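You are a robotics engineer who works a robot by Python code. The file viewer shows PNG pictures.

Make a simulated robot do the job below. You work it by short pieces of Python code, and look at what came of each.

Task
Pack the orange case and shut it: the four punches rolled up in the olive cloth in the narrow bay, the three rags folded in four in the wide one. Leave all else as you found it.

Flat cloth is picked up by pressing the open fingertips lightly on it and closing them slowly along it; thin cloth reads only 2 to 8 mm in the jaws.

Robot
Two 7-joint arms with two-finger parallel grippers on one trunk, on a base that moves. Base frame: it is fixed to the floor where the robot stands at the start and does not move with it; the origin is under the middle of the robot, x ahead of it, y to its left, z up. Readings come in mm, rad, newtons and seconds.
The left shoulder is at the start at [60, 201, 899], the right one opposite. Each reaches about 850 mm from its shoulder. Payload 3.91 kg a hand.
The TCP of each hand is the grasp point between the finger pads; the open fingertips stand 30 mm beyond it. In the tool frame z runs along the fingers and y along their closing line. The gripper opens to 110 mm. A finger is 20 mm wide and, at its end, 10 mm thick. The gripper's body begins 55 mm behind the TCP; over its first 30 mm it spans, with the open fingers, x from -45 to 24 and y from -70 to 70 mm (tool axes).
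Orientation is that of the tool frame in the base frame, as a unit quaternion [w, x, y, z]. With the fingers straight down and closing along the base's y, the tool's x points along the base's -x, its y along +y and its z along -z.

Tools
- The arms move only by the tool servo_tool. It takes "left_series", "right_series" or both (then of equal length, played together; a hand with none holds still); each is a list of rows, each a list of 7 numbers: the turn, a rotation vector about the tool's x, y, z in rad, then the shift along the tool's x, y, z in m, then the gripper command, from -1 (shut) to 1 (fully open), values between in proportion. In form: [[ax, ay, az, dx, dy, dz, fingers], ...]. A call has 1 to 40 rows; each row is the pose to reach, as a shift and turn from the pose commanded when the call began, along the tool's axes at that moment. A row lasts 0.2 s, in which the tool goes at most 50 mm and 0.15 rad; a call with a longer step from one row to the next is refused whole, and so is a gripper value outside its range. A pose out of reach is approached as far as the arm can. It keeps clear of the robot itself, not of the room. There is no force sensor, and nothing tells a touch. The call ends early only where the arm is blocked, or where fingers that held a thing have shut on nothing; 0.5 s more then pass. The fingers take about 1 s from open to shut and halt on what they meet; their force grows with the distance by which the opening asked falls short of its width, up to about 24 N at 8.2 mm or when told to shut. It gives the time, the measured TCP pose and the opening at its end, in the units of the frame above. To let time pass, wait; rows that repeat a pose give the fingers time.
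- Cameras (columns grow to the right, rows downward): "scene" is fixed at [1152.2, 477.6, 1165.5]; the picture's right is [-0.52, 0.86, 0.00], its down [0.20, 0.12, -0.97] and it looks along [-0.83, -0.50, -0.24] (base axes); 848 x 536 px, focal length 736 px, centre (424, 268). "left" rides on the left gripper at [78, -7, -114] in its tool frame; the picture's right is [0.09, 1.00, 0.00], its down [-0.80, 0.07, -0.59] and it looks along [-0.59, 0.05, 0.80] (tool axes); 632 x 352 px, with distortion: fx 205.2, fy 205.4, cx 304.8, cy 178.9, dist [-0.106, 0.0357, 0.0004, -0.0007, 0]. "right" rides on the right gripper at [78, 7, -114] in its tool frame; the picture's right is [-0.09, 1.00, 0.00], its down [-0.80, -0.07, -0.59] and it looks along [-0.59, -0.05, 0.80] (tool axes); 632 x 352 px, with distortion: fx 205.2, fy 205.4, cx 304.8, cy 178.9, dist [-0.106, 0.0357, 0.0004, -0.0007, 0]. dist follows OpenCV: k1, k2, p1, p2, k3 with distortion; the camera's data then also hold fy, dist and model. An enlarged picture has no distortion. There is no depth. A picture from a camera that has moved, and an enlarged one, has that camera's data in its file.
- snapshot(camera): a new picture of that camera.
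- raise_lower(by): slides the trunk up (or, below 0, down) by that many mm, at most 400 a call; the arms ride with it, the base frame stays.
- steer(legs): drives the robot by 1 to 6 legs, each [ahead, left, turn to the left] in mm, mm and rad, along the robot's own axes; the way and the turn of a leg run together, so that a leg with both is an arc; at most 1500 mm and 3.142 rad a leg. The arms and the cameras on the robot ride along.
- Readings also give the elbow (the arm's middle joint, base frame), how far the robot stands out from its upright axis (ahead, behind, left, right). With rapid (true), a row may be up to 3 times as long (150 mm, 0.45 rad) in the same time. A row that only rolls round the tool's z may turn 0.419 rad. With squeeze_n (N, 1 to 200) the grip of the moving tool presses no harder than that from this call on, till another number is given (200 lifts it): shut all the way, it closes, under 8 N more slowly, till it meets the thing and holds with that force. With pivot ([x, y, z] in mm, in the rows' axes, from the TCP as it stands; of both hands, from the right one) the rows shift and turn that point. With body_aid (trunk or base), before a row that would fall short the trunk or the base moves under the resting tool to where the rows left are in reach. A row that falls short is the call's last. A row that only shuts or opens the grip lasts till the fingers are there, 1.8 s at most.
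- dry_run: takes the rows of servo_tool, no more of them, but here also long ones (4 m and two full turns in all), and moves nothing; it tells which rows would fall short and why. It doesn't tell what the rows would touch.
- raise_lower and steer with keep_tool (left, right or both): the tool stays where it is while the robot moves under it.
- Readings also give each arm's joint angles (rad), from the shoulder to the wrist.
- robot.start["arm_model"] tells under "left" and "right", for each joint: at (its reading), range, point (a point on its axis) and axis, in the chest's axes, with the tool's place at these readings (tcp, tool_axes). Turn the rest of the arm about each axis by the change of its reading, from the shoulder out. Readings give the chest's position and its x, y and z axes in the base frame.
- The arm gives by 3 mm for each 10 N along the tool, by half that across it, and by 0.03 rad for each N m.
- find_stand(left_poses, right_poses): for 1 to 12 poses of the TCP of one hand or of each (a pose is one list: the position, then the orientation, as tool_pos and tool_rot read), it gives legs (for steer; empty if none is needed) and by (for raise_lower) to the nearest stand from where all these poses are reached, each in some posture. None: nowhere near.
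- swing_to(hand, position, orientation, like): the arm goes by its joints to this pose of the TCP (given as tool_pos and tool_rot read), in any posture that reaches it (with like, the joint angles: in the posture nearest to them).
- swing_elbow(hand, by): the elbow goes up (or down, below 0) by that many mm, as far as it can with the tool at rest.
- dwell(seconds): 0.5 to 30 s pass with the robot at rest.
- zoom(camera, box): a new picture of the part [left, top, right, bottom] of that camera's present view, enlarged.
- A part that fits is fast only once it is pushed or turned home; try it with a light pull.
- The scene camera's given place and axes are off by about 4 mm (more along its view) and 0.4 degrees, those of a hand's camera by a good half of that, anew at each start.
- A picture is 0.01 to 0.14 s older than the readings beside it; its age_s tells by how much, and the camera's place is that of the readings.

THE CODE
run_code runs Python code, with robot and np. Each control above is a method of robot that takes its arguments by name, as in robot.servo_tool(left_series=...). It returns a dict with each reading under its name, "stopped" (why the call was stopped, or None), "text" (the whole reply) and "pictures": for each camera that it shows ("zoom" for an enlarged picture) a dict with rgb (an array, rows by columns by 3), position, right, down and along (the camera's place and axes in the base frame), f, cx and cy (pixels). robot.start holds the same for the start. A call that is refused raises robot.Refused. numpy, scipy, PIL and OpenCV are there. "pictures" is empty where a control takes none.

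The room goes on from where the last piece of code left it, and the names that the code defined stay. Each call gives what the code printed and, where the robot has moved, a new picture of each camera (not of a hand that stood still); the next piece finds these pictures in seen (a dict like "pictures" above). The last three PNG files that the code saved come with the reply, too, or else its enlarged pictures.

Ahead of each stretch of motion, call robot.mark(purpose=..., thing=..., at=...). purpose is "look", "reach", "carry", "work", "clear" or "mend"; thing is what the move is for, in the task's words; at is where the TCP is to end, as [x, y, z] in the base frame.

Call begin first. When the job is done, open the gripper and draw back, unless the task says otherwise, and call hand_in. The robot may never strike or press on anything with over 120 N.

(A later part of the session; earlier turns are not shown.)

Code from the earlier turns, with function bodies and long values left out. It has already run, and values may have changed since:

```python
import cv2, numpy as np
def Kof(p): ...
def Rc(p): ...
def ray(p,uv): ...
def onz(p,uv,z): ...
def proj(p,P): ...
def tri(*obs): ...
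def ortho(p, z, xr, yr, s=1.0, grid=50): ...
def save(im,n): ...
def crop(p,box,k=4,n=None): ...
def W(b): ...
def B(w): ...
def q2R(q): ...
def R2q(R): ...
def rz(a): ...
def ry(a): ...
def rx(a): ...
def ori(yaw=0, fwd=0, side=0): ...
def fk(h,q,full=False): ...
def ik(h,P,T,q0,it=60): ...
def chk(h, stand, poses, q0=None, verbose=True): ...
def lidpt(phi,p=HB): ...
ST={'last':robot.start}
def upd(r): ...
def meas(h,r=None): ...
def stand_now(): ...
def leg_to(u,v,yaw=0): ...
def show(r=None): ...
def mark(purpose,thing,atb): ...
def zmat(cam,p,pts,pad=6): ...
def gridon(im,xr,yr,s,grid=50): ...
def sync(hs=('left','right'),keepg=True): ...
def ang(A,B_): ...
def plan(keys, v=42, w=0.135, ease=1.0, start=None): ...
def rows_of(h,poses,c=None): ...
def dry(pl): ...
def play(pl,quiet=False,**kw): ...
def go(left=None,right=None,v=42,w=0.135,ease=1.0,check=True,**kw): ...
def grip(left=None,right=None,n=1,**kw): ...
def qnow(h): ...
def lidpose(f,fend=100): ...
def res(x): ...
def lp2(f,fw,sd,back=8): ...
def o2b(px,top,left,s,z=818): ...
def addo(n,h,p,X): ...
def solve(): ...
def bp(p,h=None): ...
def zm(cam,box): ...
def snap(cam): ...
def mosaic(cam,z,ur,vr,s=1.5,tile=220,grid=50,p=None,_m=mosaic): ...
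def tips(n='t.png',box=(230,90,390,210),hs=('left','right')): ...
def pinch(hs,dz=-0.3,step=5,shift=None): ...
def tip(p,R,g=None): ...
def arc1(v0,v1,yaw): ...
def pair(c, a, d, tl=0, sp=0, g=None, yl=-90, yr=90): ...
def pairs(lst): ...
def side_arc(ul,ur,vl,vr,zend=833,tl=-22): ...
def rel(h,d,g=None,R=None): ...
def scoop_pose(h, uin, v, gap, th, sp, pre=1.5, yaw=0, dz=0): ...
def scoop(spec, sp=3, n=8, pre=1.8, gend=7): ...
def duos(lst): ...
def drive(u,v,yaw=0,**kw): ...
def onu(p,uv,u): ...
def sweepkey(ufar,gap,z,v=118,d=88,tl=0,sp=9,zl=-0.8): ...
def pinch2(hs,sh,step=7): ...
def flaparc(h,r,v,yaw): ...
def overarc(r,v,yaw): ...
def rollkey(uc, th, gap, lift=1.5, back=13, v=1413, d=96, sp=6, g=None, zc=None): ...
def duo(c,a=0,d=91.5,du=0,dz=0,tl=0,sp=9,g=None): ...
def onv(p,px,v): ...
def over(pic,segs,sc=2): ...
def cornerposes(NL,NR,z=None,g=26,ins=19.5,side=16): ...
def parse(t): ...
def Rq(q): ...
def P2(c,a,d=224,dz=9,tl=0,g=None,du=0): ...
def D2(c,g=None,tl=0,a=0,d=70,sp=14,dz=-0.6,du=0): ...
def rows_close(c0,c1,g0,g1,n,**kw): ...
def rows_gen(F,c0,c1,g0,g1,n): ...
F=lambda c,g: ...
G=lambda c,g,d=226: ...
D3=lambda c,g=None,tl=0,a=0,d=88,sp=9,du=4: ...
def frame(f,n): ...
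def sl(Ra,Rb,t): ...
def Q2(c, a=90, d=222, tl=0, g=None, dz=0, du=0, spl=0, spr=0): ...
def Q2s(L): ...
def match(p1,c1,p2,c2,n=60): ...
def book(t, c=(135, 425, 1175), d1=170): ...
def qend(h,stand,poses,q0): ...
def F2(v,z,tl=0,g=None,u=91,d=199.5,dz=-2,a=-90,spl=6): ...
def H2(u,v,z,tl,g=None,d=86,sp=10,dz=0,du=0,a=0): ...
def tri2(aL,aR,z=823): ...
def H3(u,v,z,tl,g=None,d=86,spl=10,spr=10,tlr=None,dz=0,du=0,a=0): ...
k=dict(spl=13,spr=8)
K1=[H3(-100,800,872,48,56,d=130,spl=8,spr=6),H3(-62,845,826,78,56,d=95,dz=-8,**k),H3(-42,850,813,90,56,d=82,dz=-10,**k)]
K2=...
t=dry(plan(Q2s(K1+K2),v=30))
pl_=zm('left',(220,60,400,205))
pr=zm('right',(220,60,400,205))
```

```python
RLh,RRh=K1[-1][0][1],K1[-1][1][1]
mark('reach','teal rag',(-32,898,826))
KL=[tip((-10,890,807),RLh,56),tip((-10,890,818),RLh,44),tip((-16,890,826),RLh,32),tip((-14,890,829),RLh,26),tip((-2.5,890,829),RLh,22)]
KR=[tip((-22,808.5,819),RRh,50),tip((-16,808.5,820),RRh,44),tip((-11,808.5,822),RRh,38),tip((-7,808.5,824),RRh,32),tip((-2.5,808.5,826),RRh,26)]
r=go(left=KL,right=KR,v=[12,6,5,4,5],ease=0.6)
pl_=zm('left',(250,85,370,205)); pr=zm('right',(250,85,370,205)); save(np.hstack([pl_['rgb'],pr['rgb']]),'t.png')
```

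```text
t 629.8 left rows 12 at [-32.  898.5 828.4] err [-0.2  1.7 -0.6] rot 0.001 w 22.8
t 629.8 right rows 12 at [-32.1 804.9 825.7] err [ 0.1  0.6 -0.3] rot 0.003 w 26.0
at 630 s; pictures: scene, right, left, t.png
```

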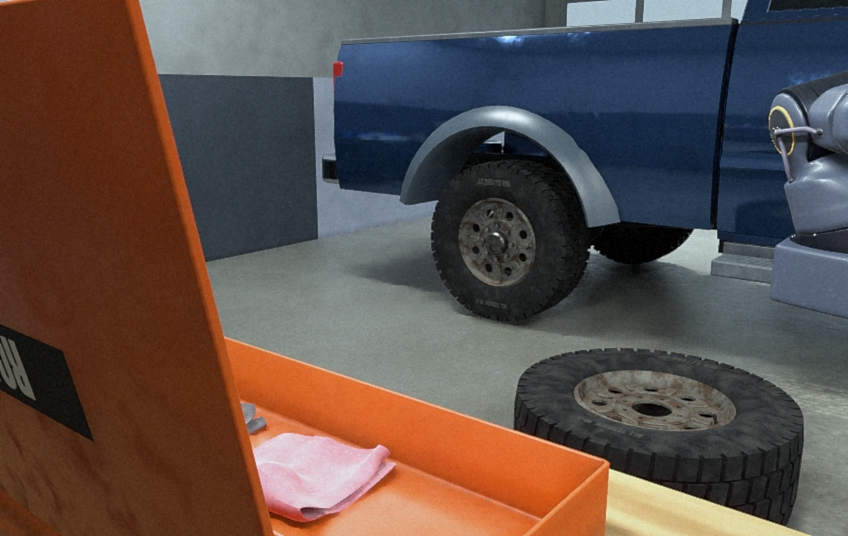

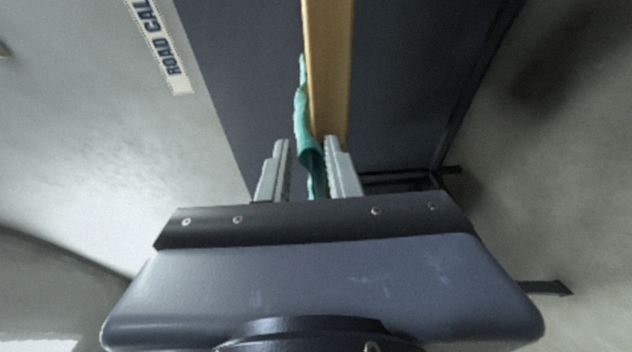

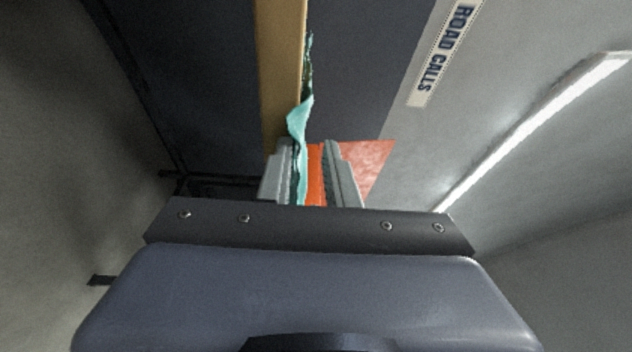

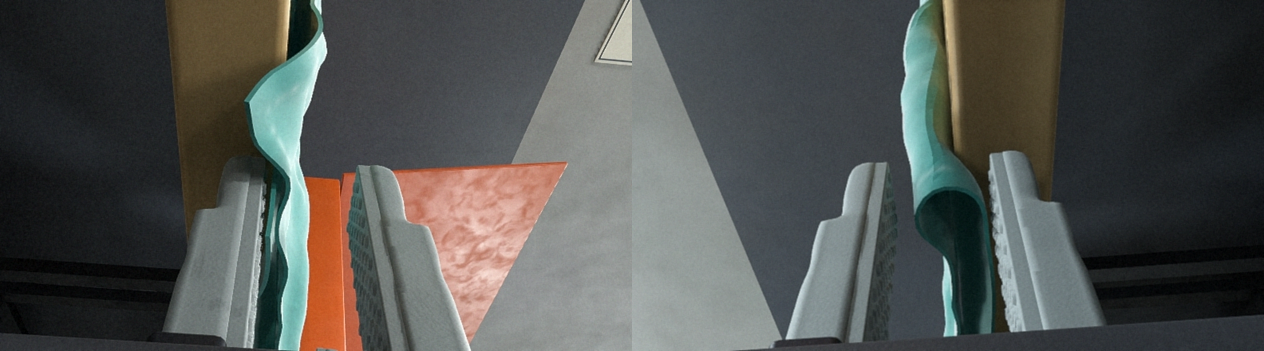

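```python
L={'left':[tip((-2.5,890,z),RLh,g) for z,g in ((827,17),(825,9),(823.5,0))],'right':[tip((-2.5,808.5,z),RRh,g) for z,g in ((824.7,19),(823.4,10),(823,0))]}
r=play(L); 
if max(r['left_gripper_width'],r['right_gripper_width'])>6: r=grip(left=0,right=0)
pl_=zm('left',(265,105,355,205)); pr=zm('right',(265,105,355,205)); save(np.hstack([pl_['rgb'],pr['rgb']]),'t.png')
```

```text
t 631.0 left rows 3 at [-31.6 898.8 823.2] err [ 0.1  2.1 -0.3] rot 0.001 w 2.8
t 631.0 right rows 3 at [-32.2 804.6 822.8] err [ 0.   0.3 -0.2] rot 0.003 w 3.0
at 631 s; pictures: scene, right, left, t.png
```

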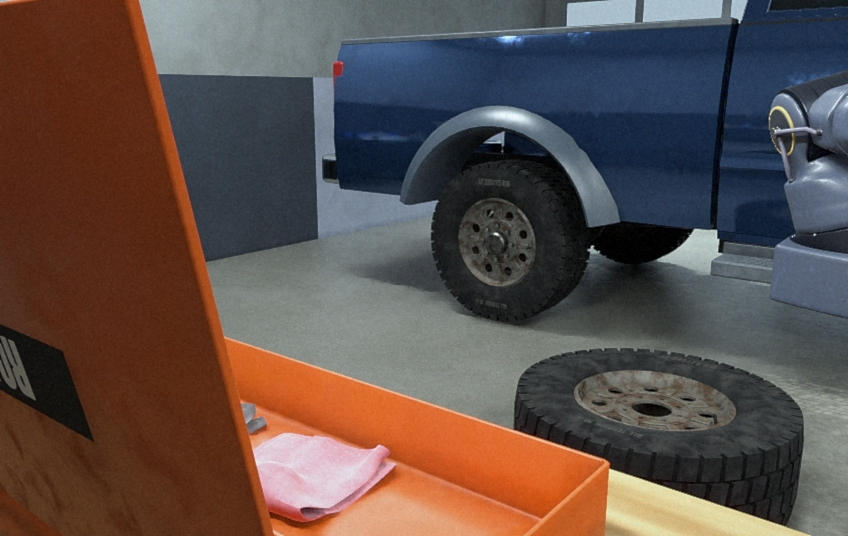

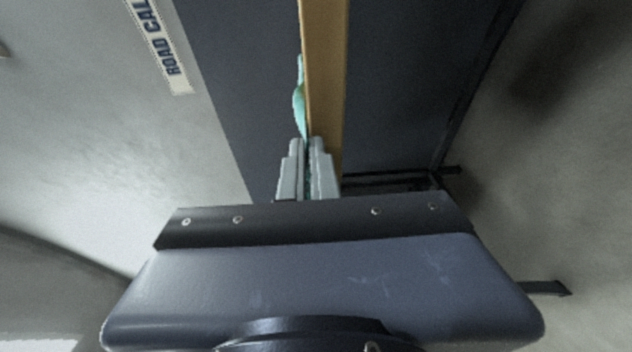

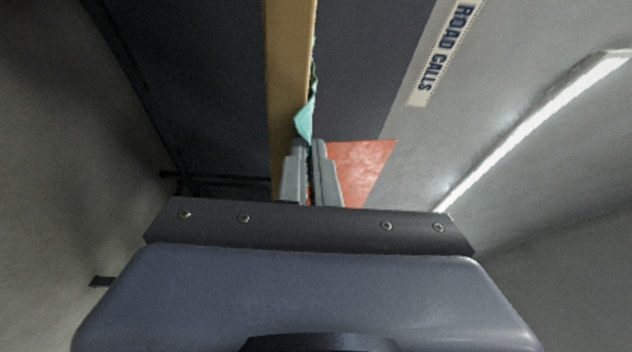

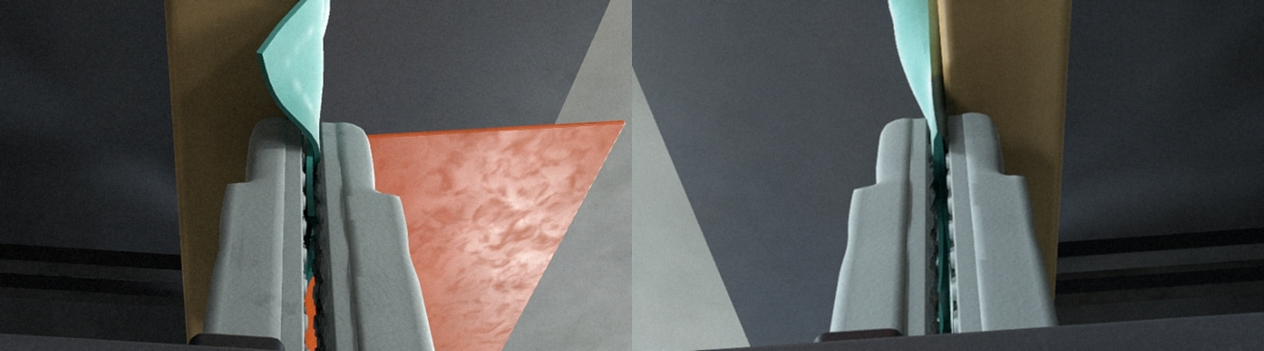

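```python
k=dict(d=81.5,spl=13,spr=8)
K=[H3(-2.5,849.25,840,86,**k),H3(12,849.25,900,58,**k),H3(34,849.25,1000,27,**k),H3(25,840,1090,8,**k),H3(-60,800,1158,0,**k)]
t=dry(plan(Q2s(K),v=24)); print(t); assert 'every row' in t
mark('carry','teal rag',(-60,847,1187))
r=go(**Q2s(K),v=[10,20,24,24,24])
pl_=zm('left',(230,0,390,205)); pr=zm('right',(230,0,390,205)); save(np.hstack([pl_['rgb'],pr['rgb']]),'t.png'); show()
```

```text
every row is in reach
t 636.0 left rows 22 at [ -60.   849.1 1187.1] err [ 0.   1.6 -0.1] rot 0.002 w 2.8
t 636.0 right rows 22 at [ -59.9  755.8 1187.4] err [ 0.1  0.7 -0.3] rot 0.006 w 3.0
t 636.0 stopped None stand [-586.3  742.6 1133.4   -0.2]
  left [ -60.   849.1 1187.1] z [0.0, -0.23, -0.97] y [1.0, 0.0, -0.0] w 2.8 q [-0.387, 0.564, -0.176, 1.22, -0.028, 1.391, -1.325]
  right [ -59.9  755.8 1187.4] z [0.0, 0.14, -0.99] y [-1.0, 0.0, 0.0] w 3.0 q [-1.018, 1.052, -1.285, 1.042, -2.368, -1.614, 1.604]
at 636 s; pictures: scene, right, left, t.png
```

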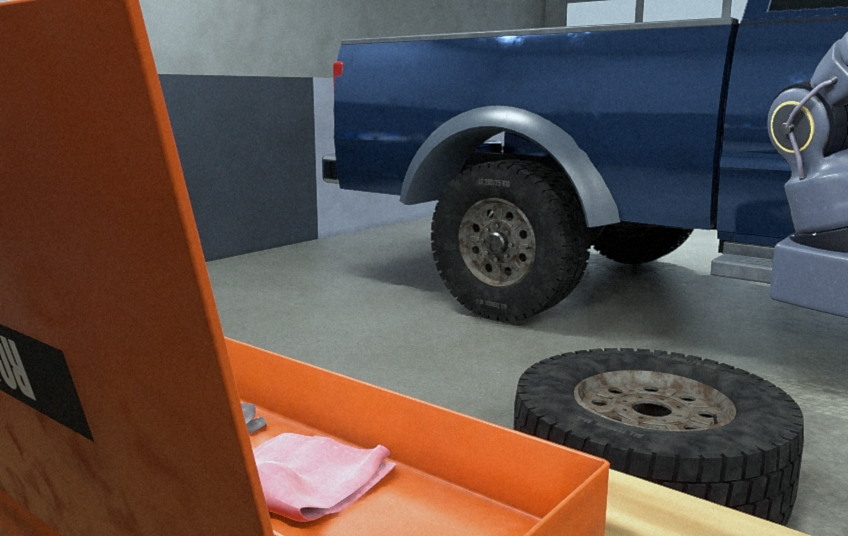

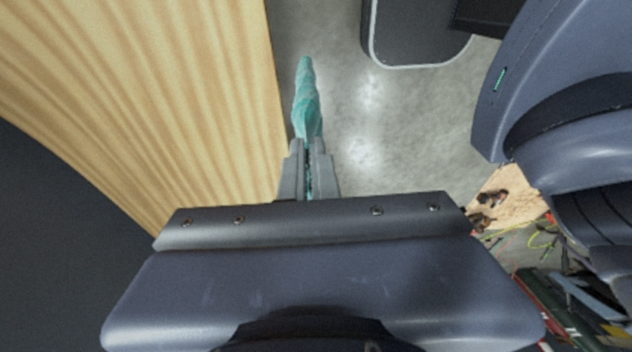

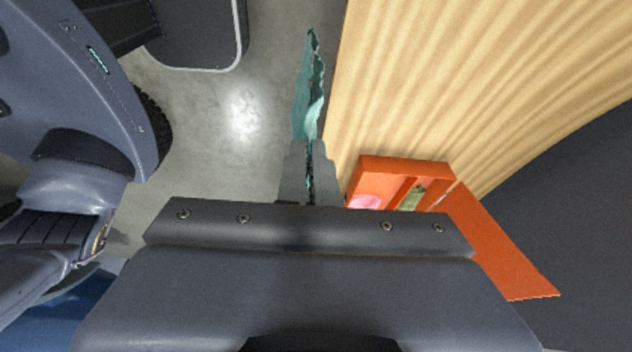

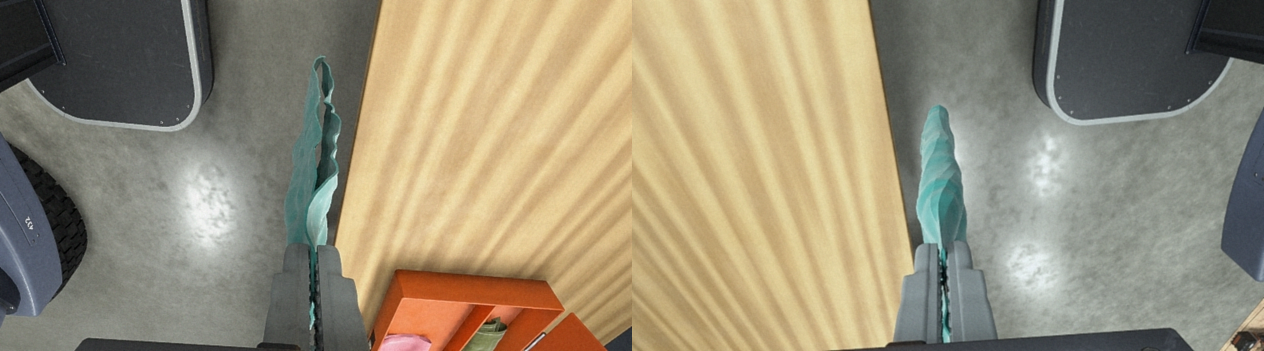

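```python
def bay(su,sv,vc=437,s0=None):
    s0=stand_now() if s0 is None else s0
    du_,dv_=s0[0]-su,s0[1]-sv
    P=[(300,1130,0),(302,1085,0),(285,1058,3),(245,1025,8),(190,980,10),(135,930,8),(160,938,-2),(200,918,-13),(232,880,-22),(250,840,-25),(275,860,-10),(280,900,-3),(250,980,0)]
    return [H3(u+du_,vc+dv_,z,tl,**k) for u,z,tl in P]
for su,sv in ((-240,380),(-240,437),(-240,490),(-290,380),(-290,437)):
    print(su,sv,dry(plan(Q2s(bay(su,sv)),v=24))[:260].replace('\n',' | '))
print(ST['last']['left_elbow'],B(ST['last']['left_elbow']),B(ST['last']['right_elbow']))
```

```text
-240 380 every row is in reach
-240 437 every row is in reach
-240 490 every row is in reach
-290 380 every row is in reach
-290 437 every row is in reach
[218.0, 839.0, 1424.9] [-361.6  979.4 1424.9] [-375.3  720.6 1376. ]
at 637 s; pictures: scene
```

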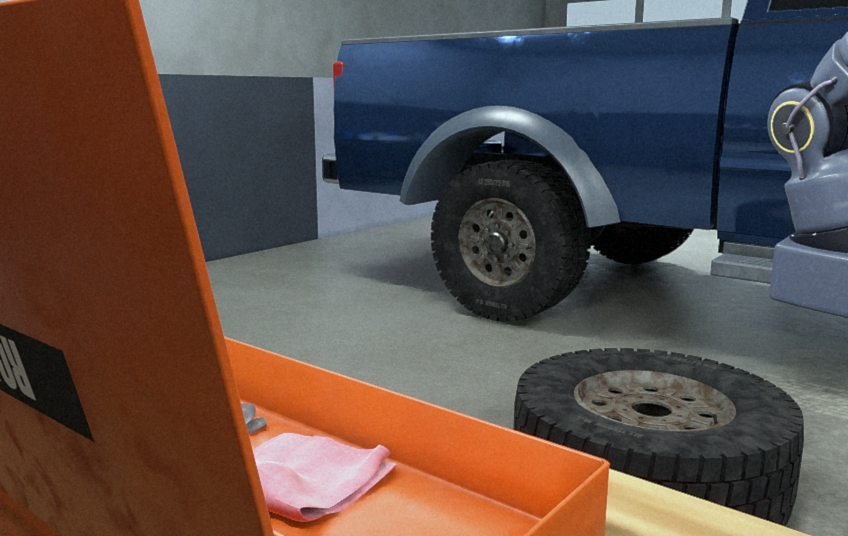

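```python
mark('carry','teal rag',(274,487,1187))
drive(-252,383)
zs=zm('scene',(250,20,560,520)); save(zs['rgb'],'a.png')
pl_=zm('left',(230,0,390,205)); pr=zm('right',(230,0,390,205)); save(np.hstack([pl_['rgb'],pr['rgb']]),'t.png')
```

```text
t 639.3 stopped None stand [-264.9  376.4 1133.4   -0.2]
  left [ 264.6  474.2 1187.1] z [0.0, -0.22, -0.97] y [1.0, 0.0, -0.0] w 2.8 q [-0.389, 0.56, -0.176, 1.223, -0.028, 1.389, -1.323]
  right [ 264.6  381.  1187.2] z [0.0, 0.14, -0.99] y [-1.0, 0.01, 0.0] w 3.0 q [-1.019, 1.052, -1.285, 1.044, -2.37, -1.614, 1.604]
at 640 s; pictures: scene, right, left, a.png, t.png
```

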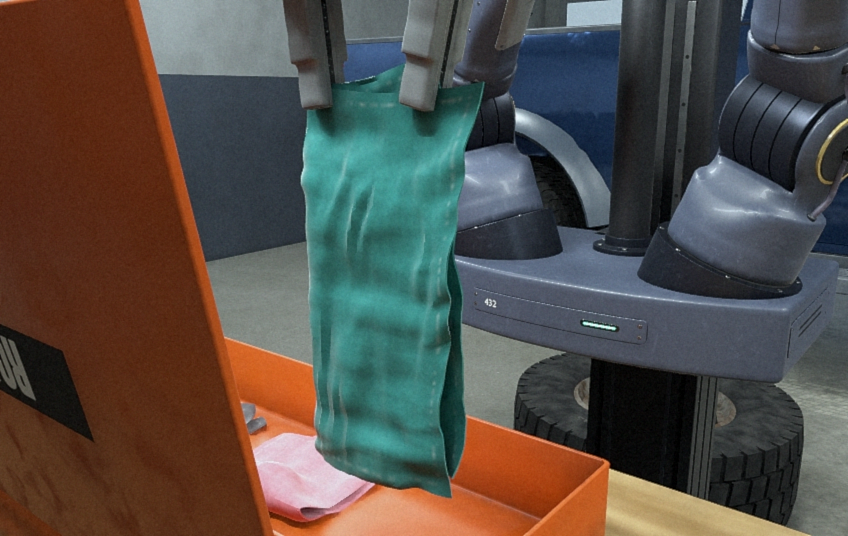

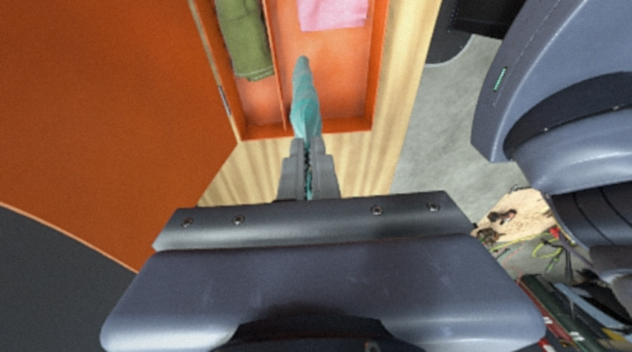

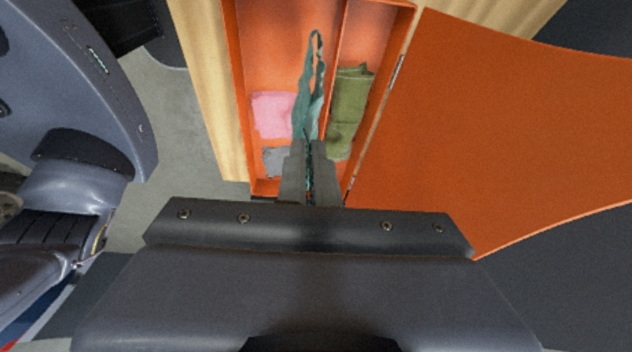

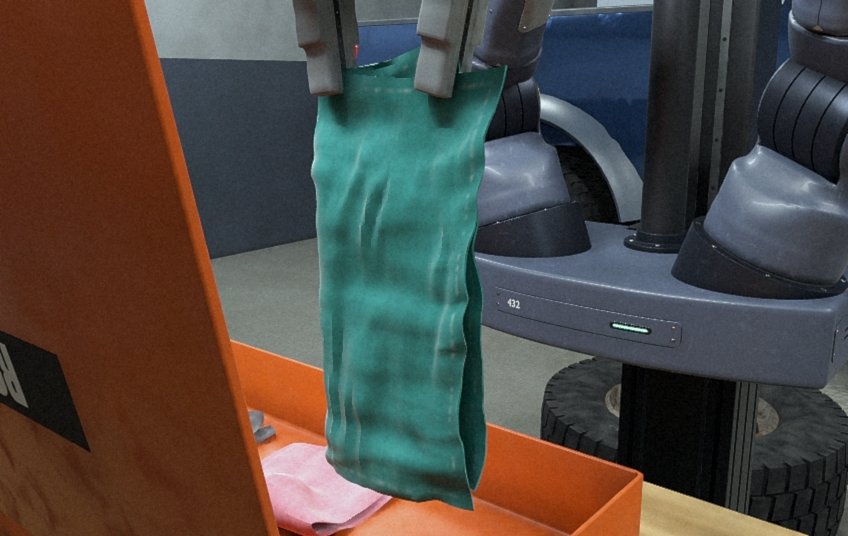

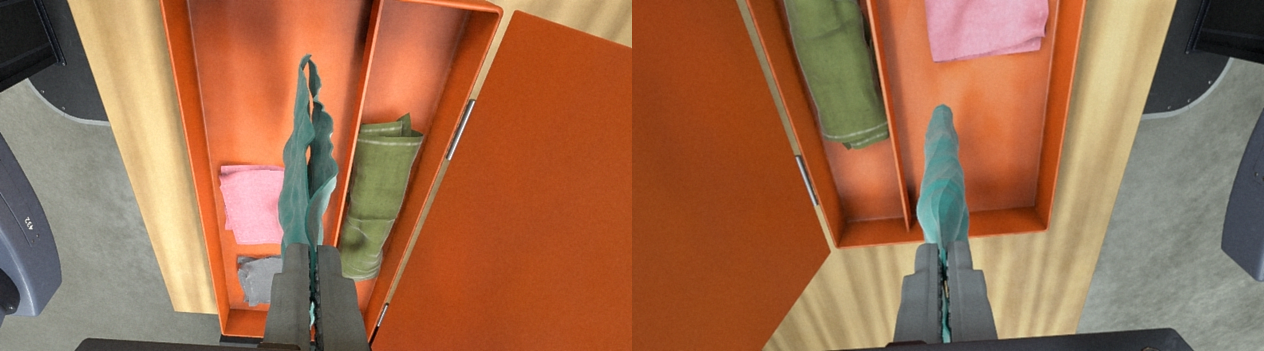

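```python
s=snap('scene')
print(onu(s,[(316,446),(451,497),(455,478),(484,83),(404,65),(317,109),(418,110)],268).round().tolist())
print(tri((zs,(474,510)),(pl_,(318,75))),tri((zs,(478,488)),(pl_,(307,55))))
vc=438
def Bq(u,z,tl,g=None,du=0,dz=0,v=None): return H3(u,vc if v is None else v,z,tl,g,du=du,dz=dz,**k)
mark('work','teal rag',(230,487,1050))
r=go(**Q2s([Bq(290,1125,0),Bq(300,1080,0),Bq(284,1060,3),Bq(238,1026,7)]),v=[20,18,12,14])
zs=zm('scene',(240,230,520,536)); save(zs['rgb'],'a.png')
pl_=zm('left',(230,0,410,205)); pr=zm('right',(210,0,390,205)); save(np.hstack([pl_['rgb'],pr['rgb']]),'t.png')
```

```text
[[268.0, 366.0, 907.0], [268.0, 490.0, 911.0], [268.0, 493.0, 926.0], [268.0, 510.0, 1168.0], [268.0, 453.0, 1178.0], [268.0, 380.0, 1152.0], [268.0, 464.0, 1153.0]]
(array([266.1, 486.3, 910.7]), [2.5, 2.5]) (array([258.9, 494.9, 922.6]), [6.6, 6.6])
t 644.2 left rows 14 at [ 233.4  487.5 1055. ] err [-1.  2. -0.] rot 0.002 w 2.8
t 644.2 right rows 14 at [ 233.4  395.8 1055.9] err [-0.9  2.7  0.4] rot 0.008 w 3.0
at 644 s; pictures: scene, right, left, a.png, t.png
```

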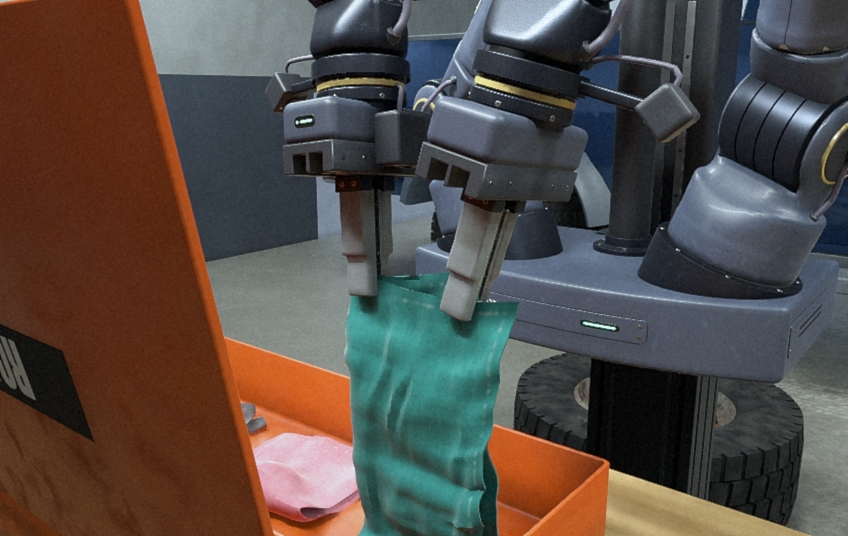

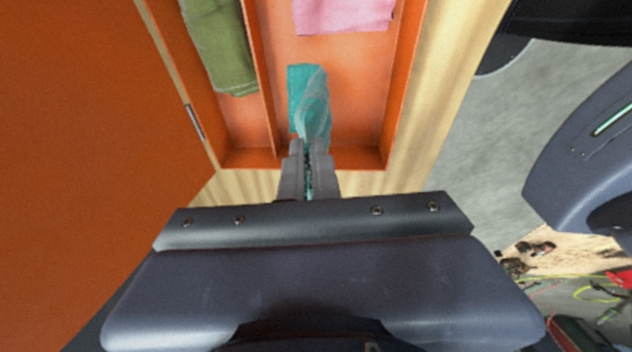

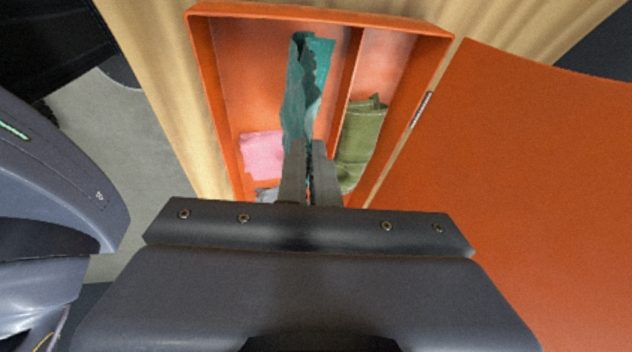

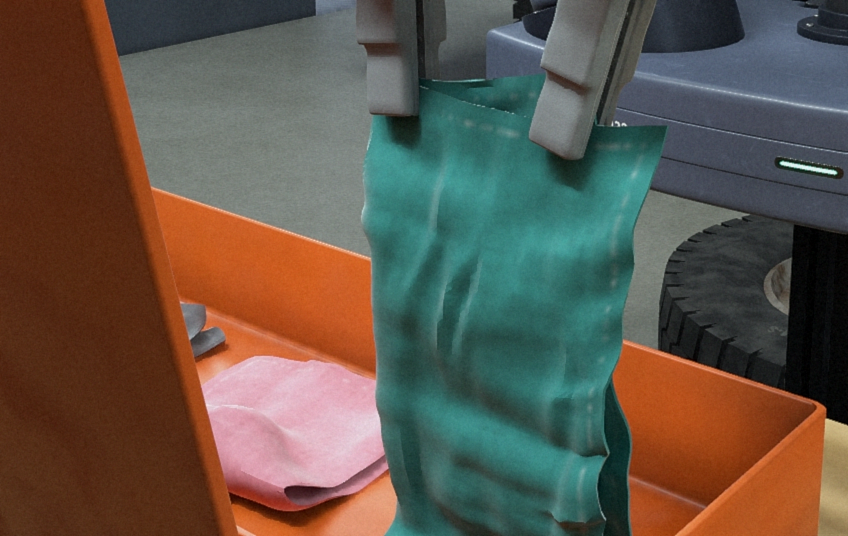

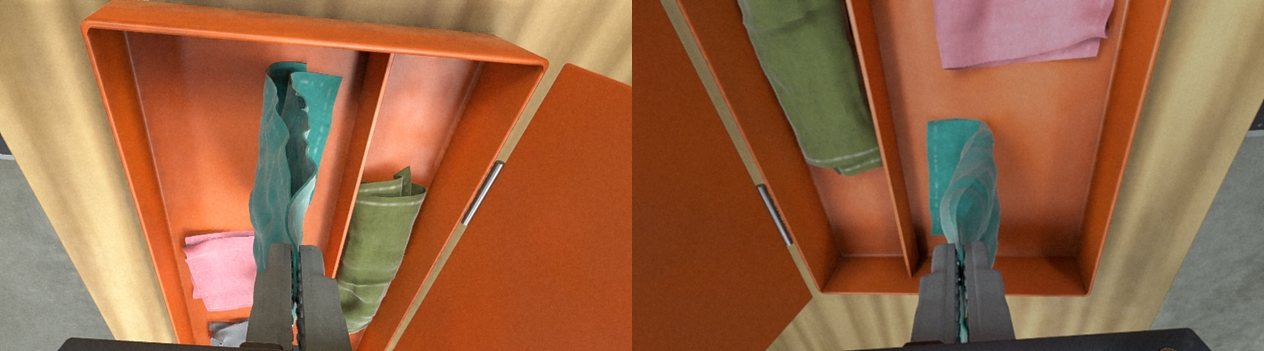

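```python
print(onz(pl_,[(342,77),(307,64)],826).round().tolist(),onz(pr,[(928-632,121),(932-632,235)],826).round().tolist())
mark('work','teal rag',(135,487,968))
r=go(**Q2s([Bq(190,982,9),Bq(138,938,8)]),v=16)
a,_=mosaic('left',827,(110,330),(350,550),2.8,tile=110,grid=20)
b,_=mosaic('right',827,(110,330),(350,550),2.8,tile=110,grid=20)
save(np.hstack([a,b]),'m.png')
zs=zm('scene',(300,330,620,536)); save(zs['rgb'],'a.png')
```

```text
[[299.0, 507.0, 826.0], [268.0, 514.0, 826.0]] [[284.0, 389.0, 826.0], [297.0, 509.0, 826.0]]
t 647.5 left rows 11 at [133.6 486.9 966.3] err [-0.3  1.4 -0.6] rot 0.004 w 2.8
t 647.5 right rows 11 at [132.8 395.  968. ] err [-1.   1.9  0.6] rot 0.004 w 3.0
at 648 s; pictures: scene, right, left, m.png, a.png
```

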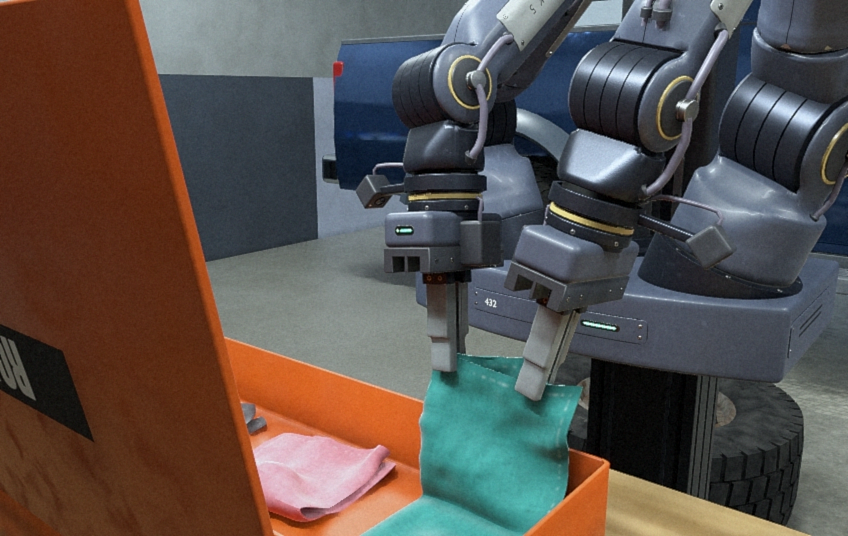

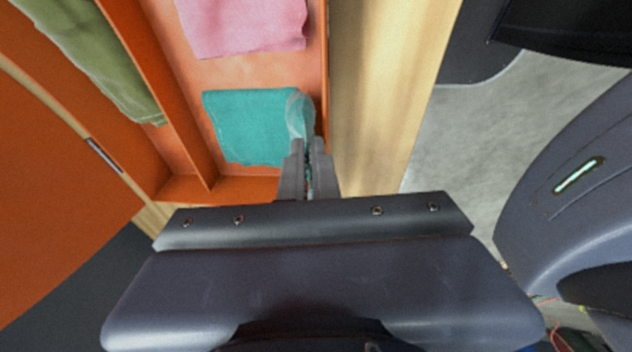

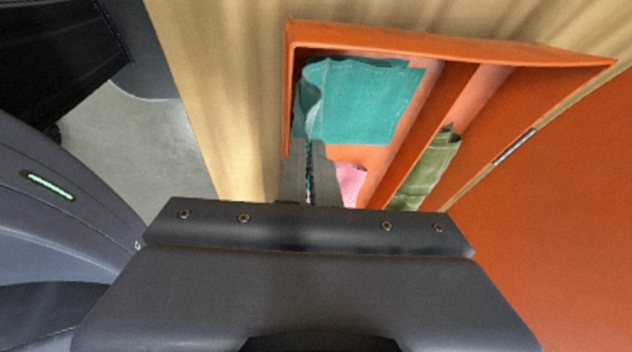

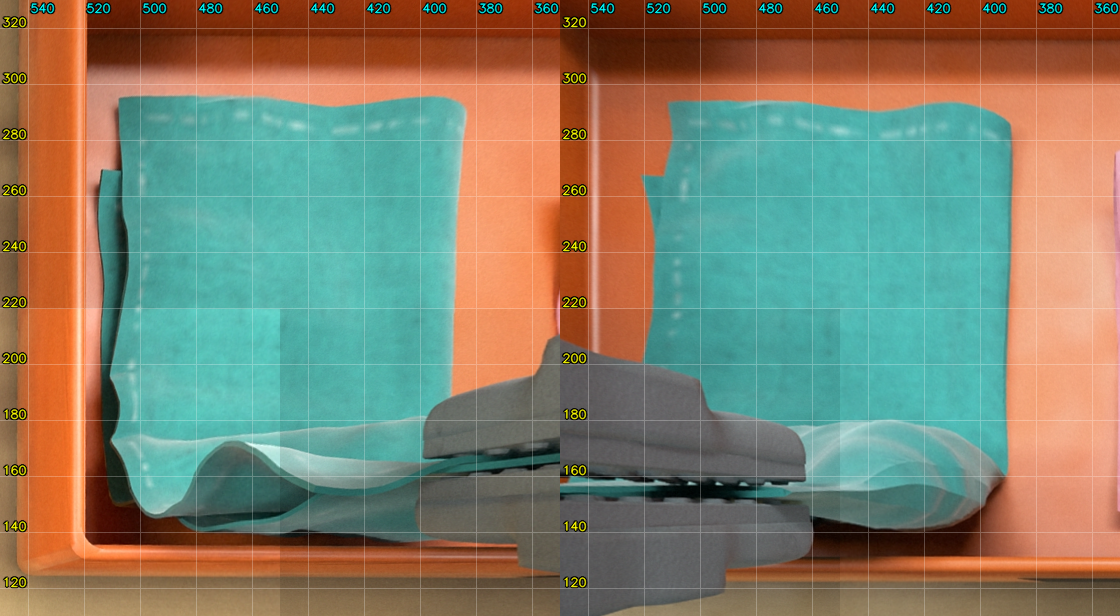

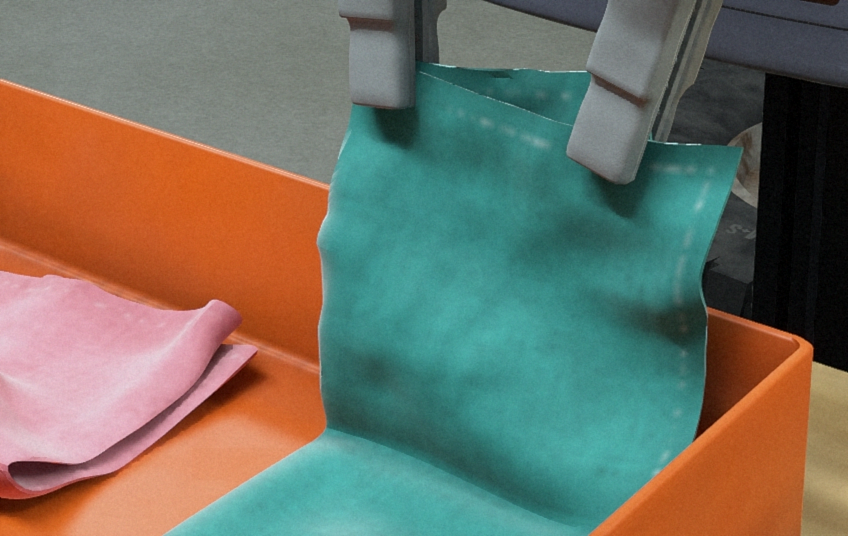

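```python
for (P,R,g),h in zip(Bq(268,837,-24,du=-6),('left','right')):
    pts=np.array([[x,y,z] for x,z,ys in ((24,-55,70),(-45,-55,70),(24,-85,70),(42,-85,62),(100,-100,22)) for y in (-ys,ys)])
    Wp=P+pts@R.T; print(h,Wp[np.argsort(Wp[:,2])][:5].round().tolist())
mark('work','teal rag',(270,487,885))
r=go(**Q2s([Bq(162,938,-2),Bq(200,925,-12,du=-2),Bq(236,895,-20,du=-4),Bq(258,862,-24,du=-6)]),v=16)
a,_=mosaic('left',829,(110,330),(350,550),2.8,tile=110,grid=20)
b,_=mosaic('right',829,(110,330),(350,550),2.8,tile=110,grid=20)
save(np.hstack([a,b]),'m.png')
zs=zm('scene',(260,330,580,536)); save(zs['rgb'],'a.png')
```

```text
left [[360.0, 521.0, 879.0], [367.0, 454.0, 893.0], [363.0, 546.0, 906.0], [372.0, 528.0, 906.0], [327.0, 605.0, 923.0]]
right [[368.0, 362.0, 882.0], [372.0, 430.0, 891.0], [380.0, 357.0, 910.0], [372.0, 340.0, 910.0], [338.0, 280.0, 933.0]]
t 650.7 left rows 13 at [266.5 486.6 888.5] err [-0.4  1.1 -0.2] rot 0.006 w 2.8
t 650.7 right rows 13 at [271.8 395.1 889.4] err [-1.3  2.   0.3] rot 0.005 w 3.0
at 651 s; pictures: scene, right, left, m.png, a.png
```

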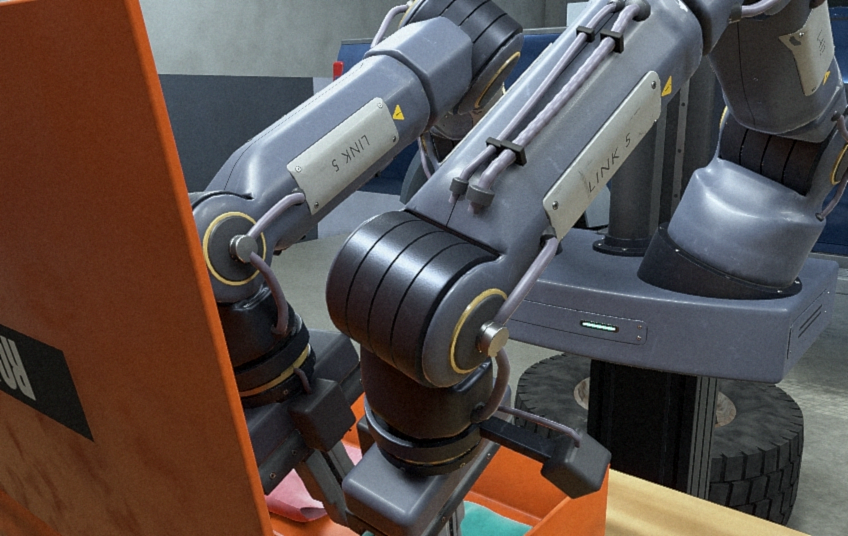

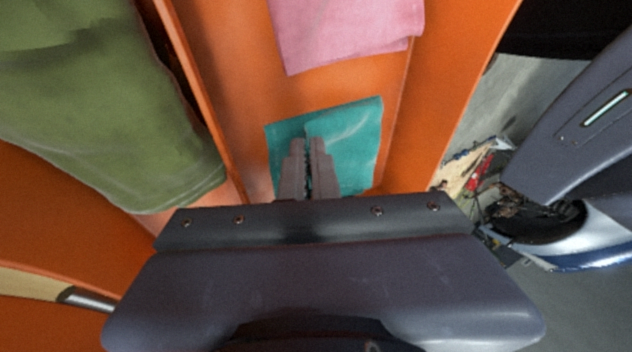

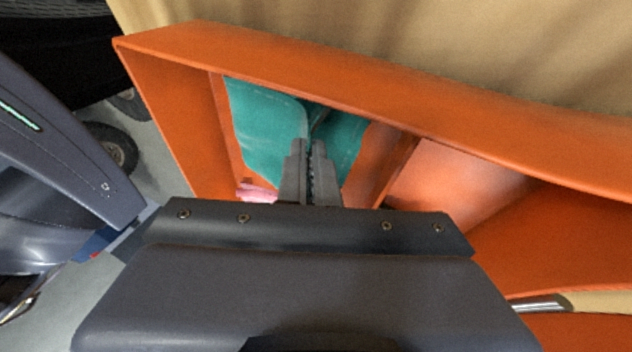

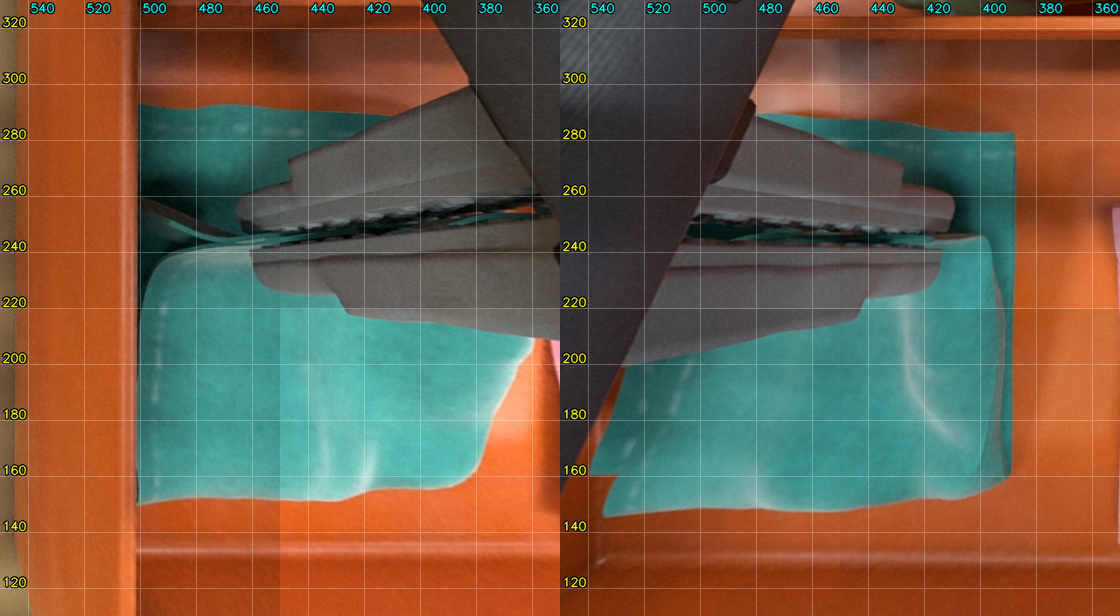

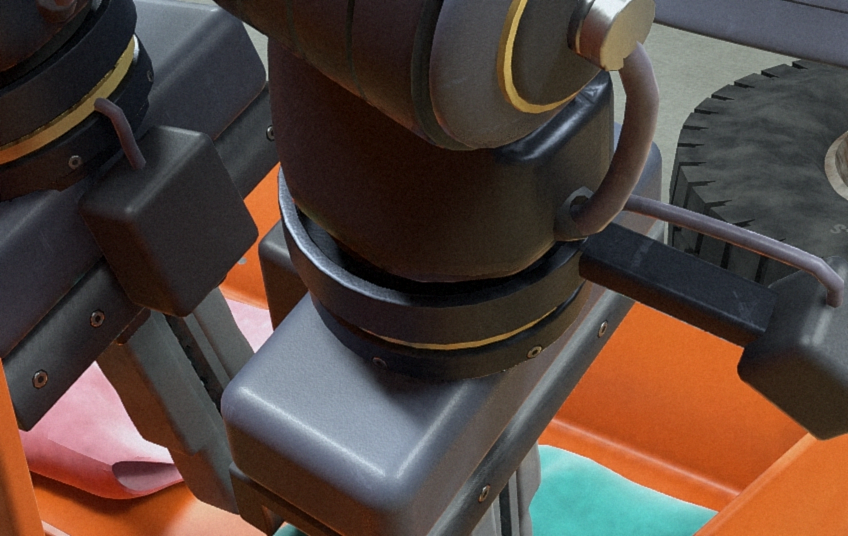

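```python
r=go(**Q2s([Bq(263,848,-24,du=-3),Bq(265,838,-24,du=-2)]),v=8)
r=go(**Q2s([Bq(257,842,-24,20,du=-2)]),v=4,ease=0.3,check=False)
tips('t0.png',box=(220,60,400,200))
mark('clear','teal rag',(284,487,900))
r=go(**Q2s([Bq(271,848,-19,22),Bq(282,855,-9,22),Bq(285,872,-2,22)]),v=8)
tips('t1.png',box=(200,40,420,200))
a,_=mosaic('left',832,(110,330),(350,550),2.8,tile=110,grid=20)
b,_=mosaic('right',832,(110,330),(350,550),2.8,tile=110,grid=20)
save(np.hstack([a,b]),'m.png')
```

```text
t 652.3 left rows 6 at [275.8 486.4 865.8] err [-0.1  0.9  1.1] rot 0.006 w 2.8
t 652.3 right rows 6 at [276.9 395.6 865.7] err [-1.2  2.5  0.6] rot 0.005 w 3.0
t 653.5 left rows 3 at [267.7 486.6 868.6] err [-0.2  1.1 -0.1] rot 0.006 w 19.6
t 653.5 right rows 3 at [269.  395.1 869.1] err [-1.1  2.1 -0. ] rot 0.004 w 20.0
t 655.5 left rows 8 at [286.1 486.7 901.7] err [0.  1.2 0.5] rot 0.003 w 22.6
t 655.5 right rows 8 at [285.1 395.3 901.6] err [-0.9  2.2 -0.1] rot 0.004 w 23.0
at 656 s; pictures: scene, right, left, t0.png, t1.png, m.png
```

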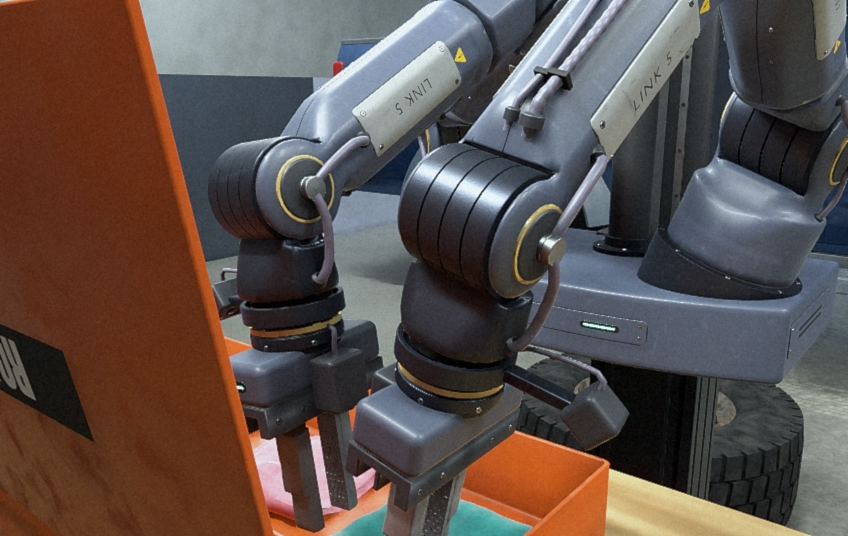

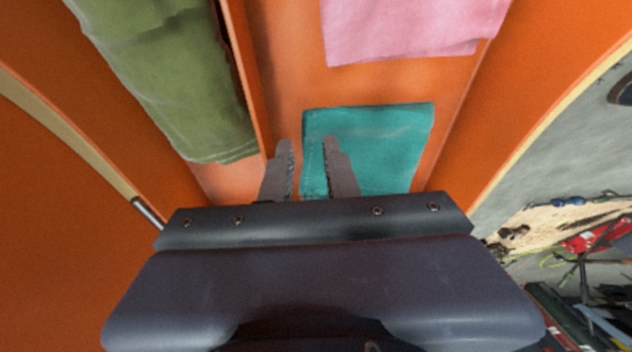

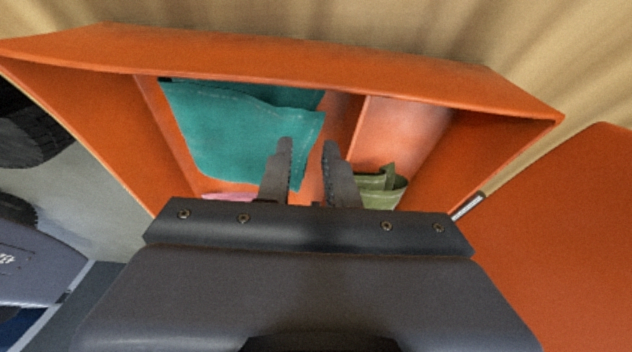

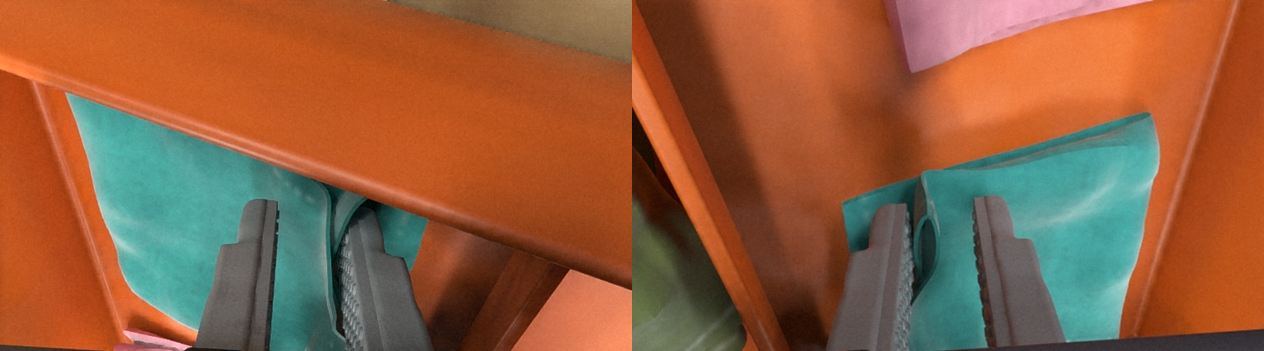

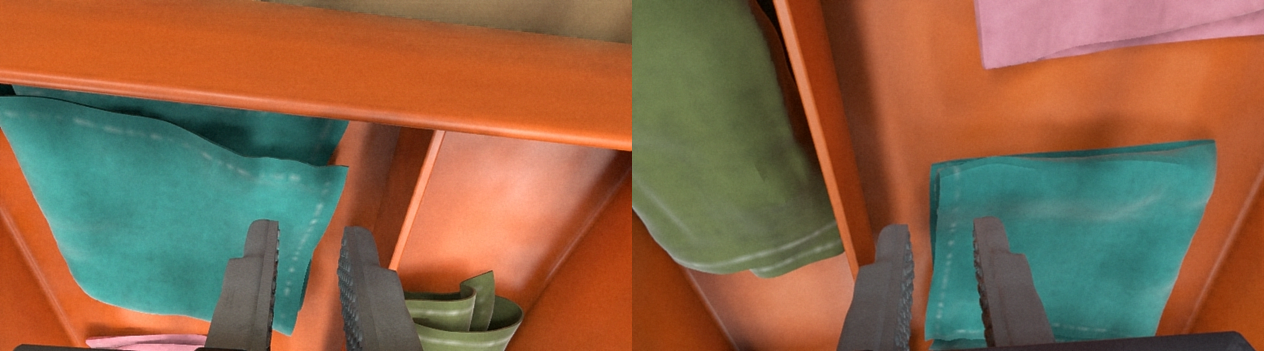

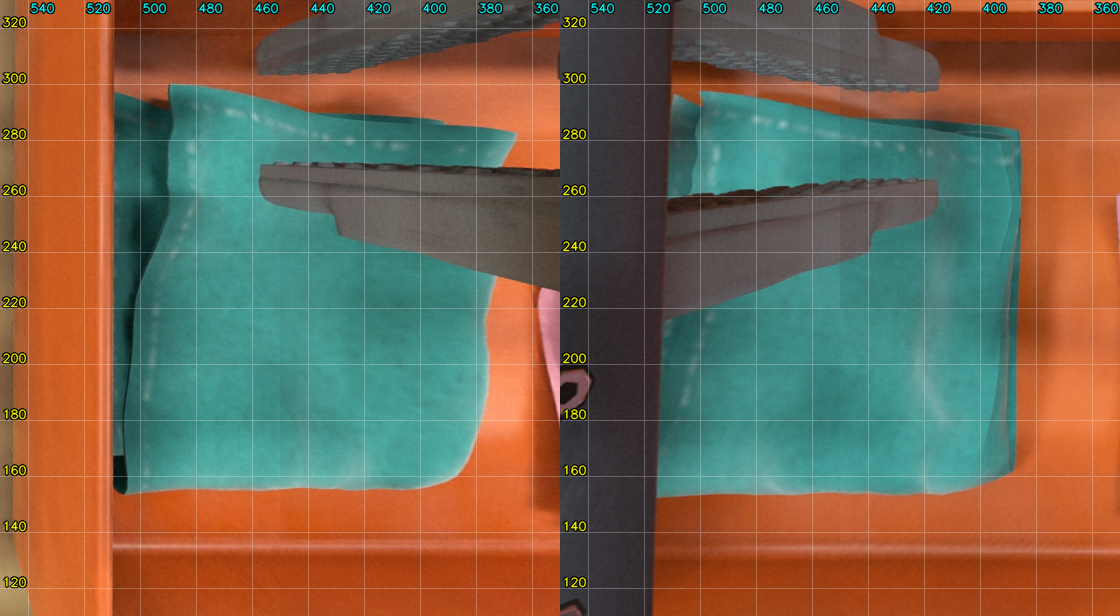

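```python
KL=[tip((280,484,920),ori(-90,0,-11),24),tip((235,520,1020),ori(-90,0,-5),30)]
KR=[tip((280,392,920),ori(90,0,6),24),tip((235,300,1040),ori(90,0,-8),36)]
mark('clear','teal rag',(235,522,1050))
r=go(left=KL,right=KR,v=[20,32])
b,_=mosaic('right',835,(100,440),(10,560),2.2,tile=140,grid=20); save(b,'m.png')
a,_=mosaic('left',835,(100,440),(300,560),3,tile=130,grid=20); save(a,'m2.png')
zs=zm('scene',(220,380,620,536)); save(zs['rgb'],'a.png'); show()
```

```text
t 658.1 left rows 10 at [ 234.4  524.6 1049.7] err [-0.6  2.  -0.2] rot 0.006 w 29.6
t 658.1 right rows 10 at [ 234.2  306.2 1069.8] err [-0.8  2.   0.1] rot 0.004 w 34.0
t 658.1 stopped None stand [-268.   372.8 1132.7   -0.5]
  left [ 234.4  524.6 1049.7] z [0.0, -0.09, -1.0] y [1.0, 0.0, 0.0] w 29.6 q [-0.332, 0.595, -0.248, 1.592, -0.141, 1.004, -1.363]
  right [ 234.2  306.2 1069.8] z [0.0, -0.14, -0.99] y [-1.0, 0.0, -0.0] w 34.0 q [-1.112, 1.19, -1.347, 1.447, -2.47, -1.304, 1.414]
at 658 s; pictures: scene, right, left, m.png, m2.png, a.png
```

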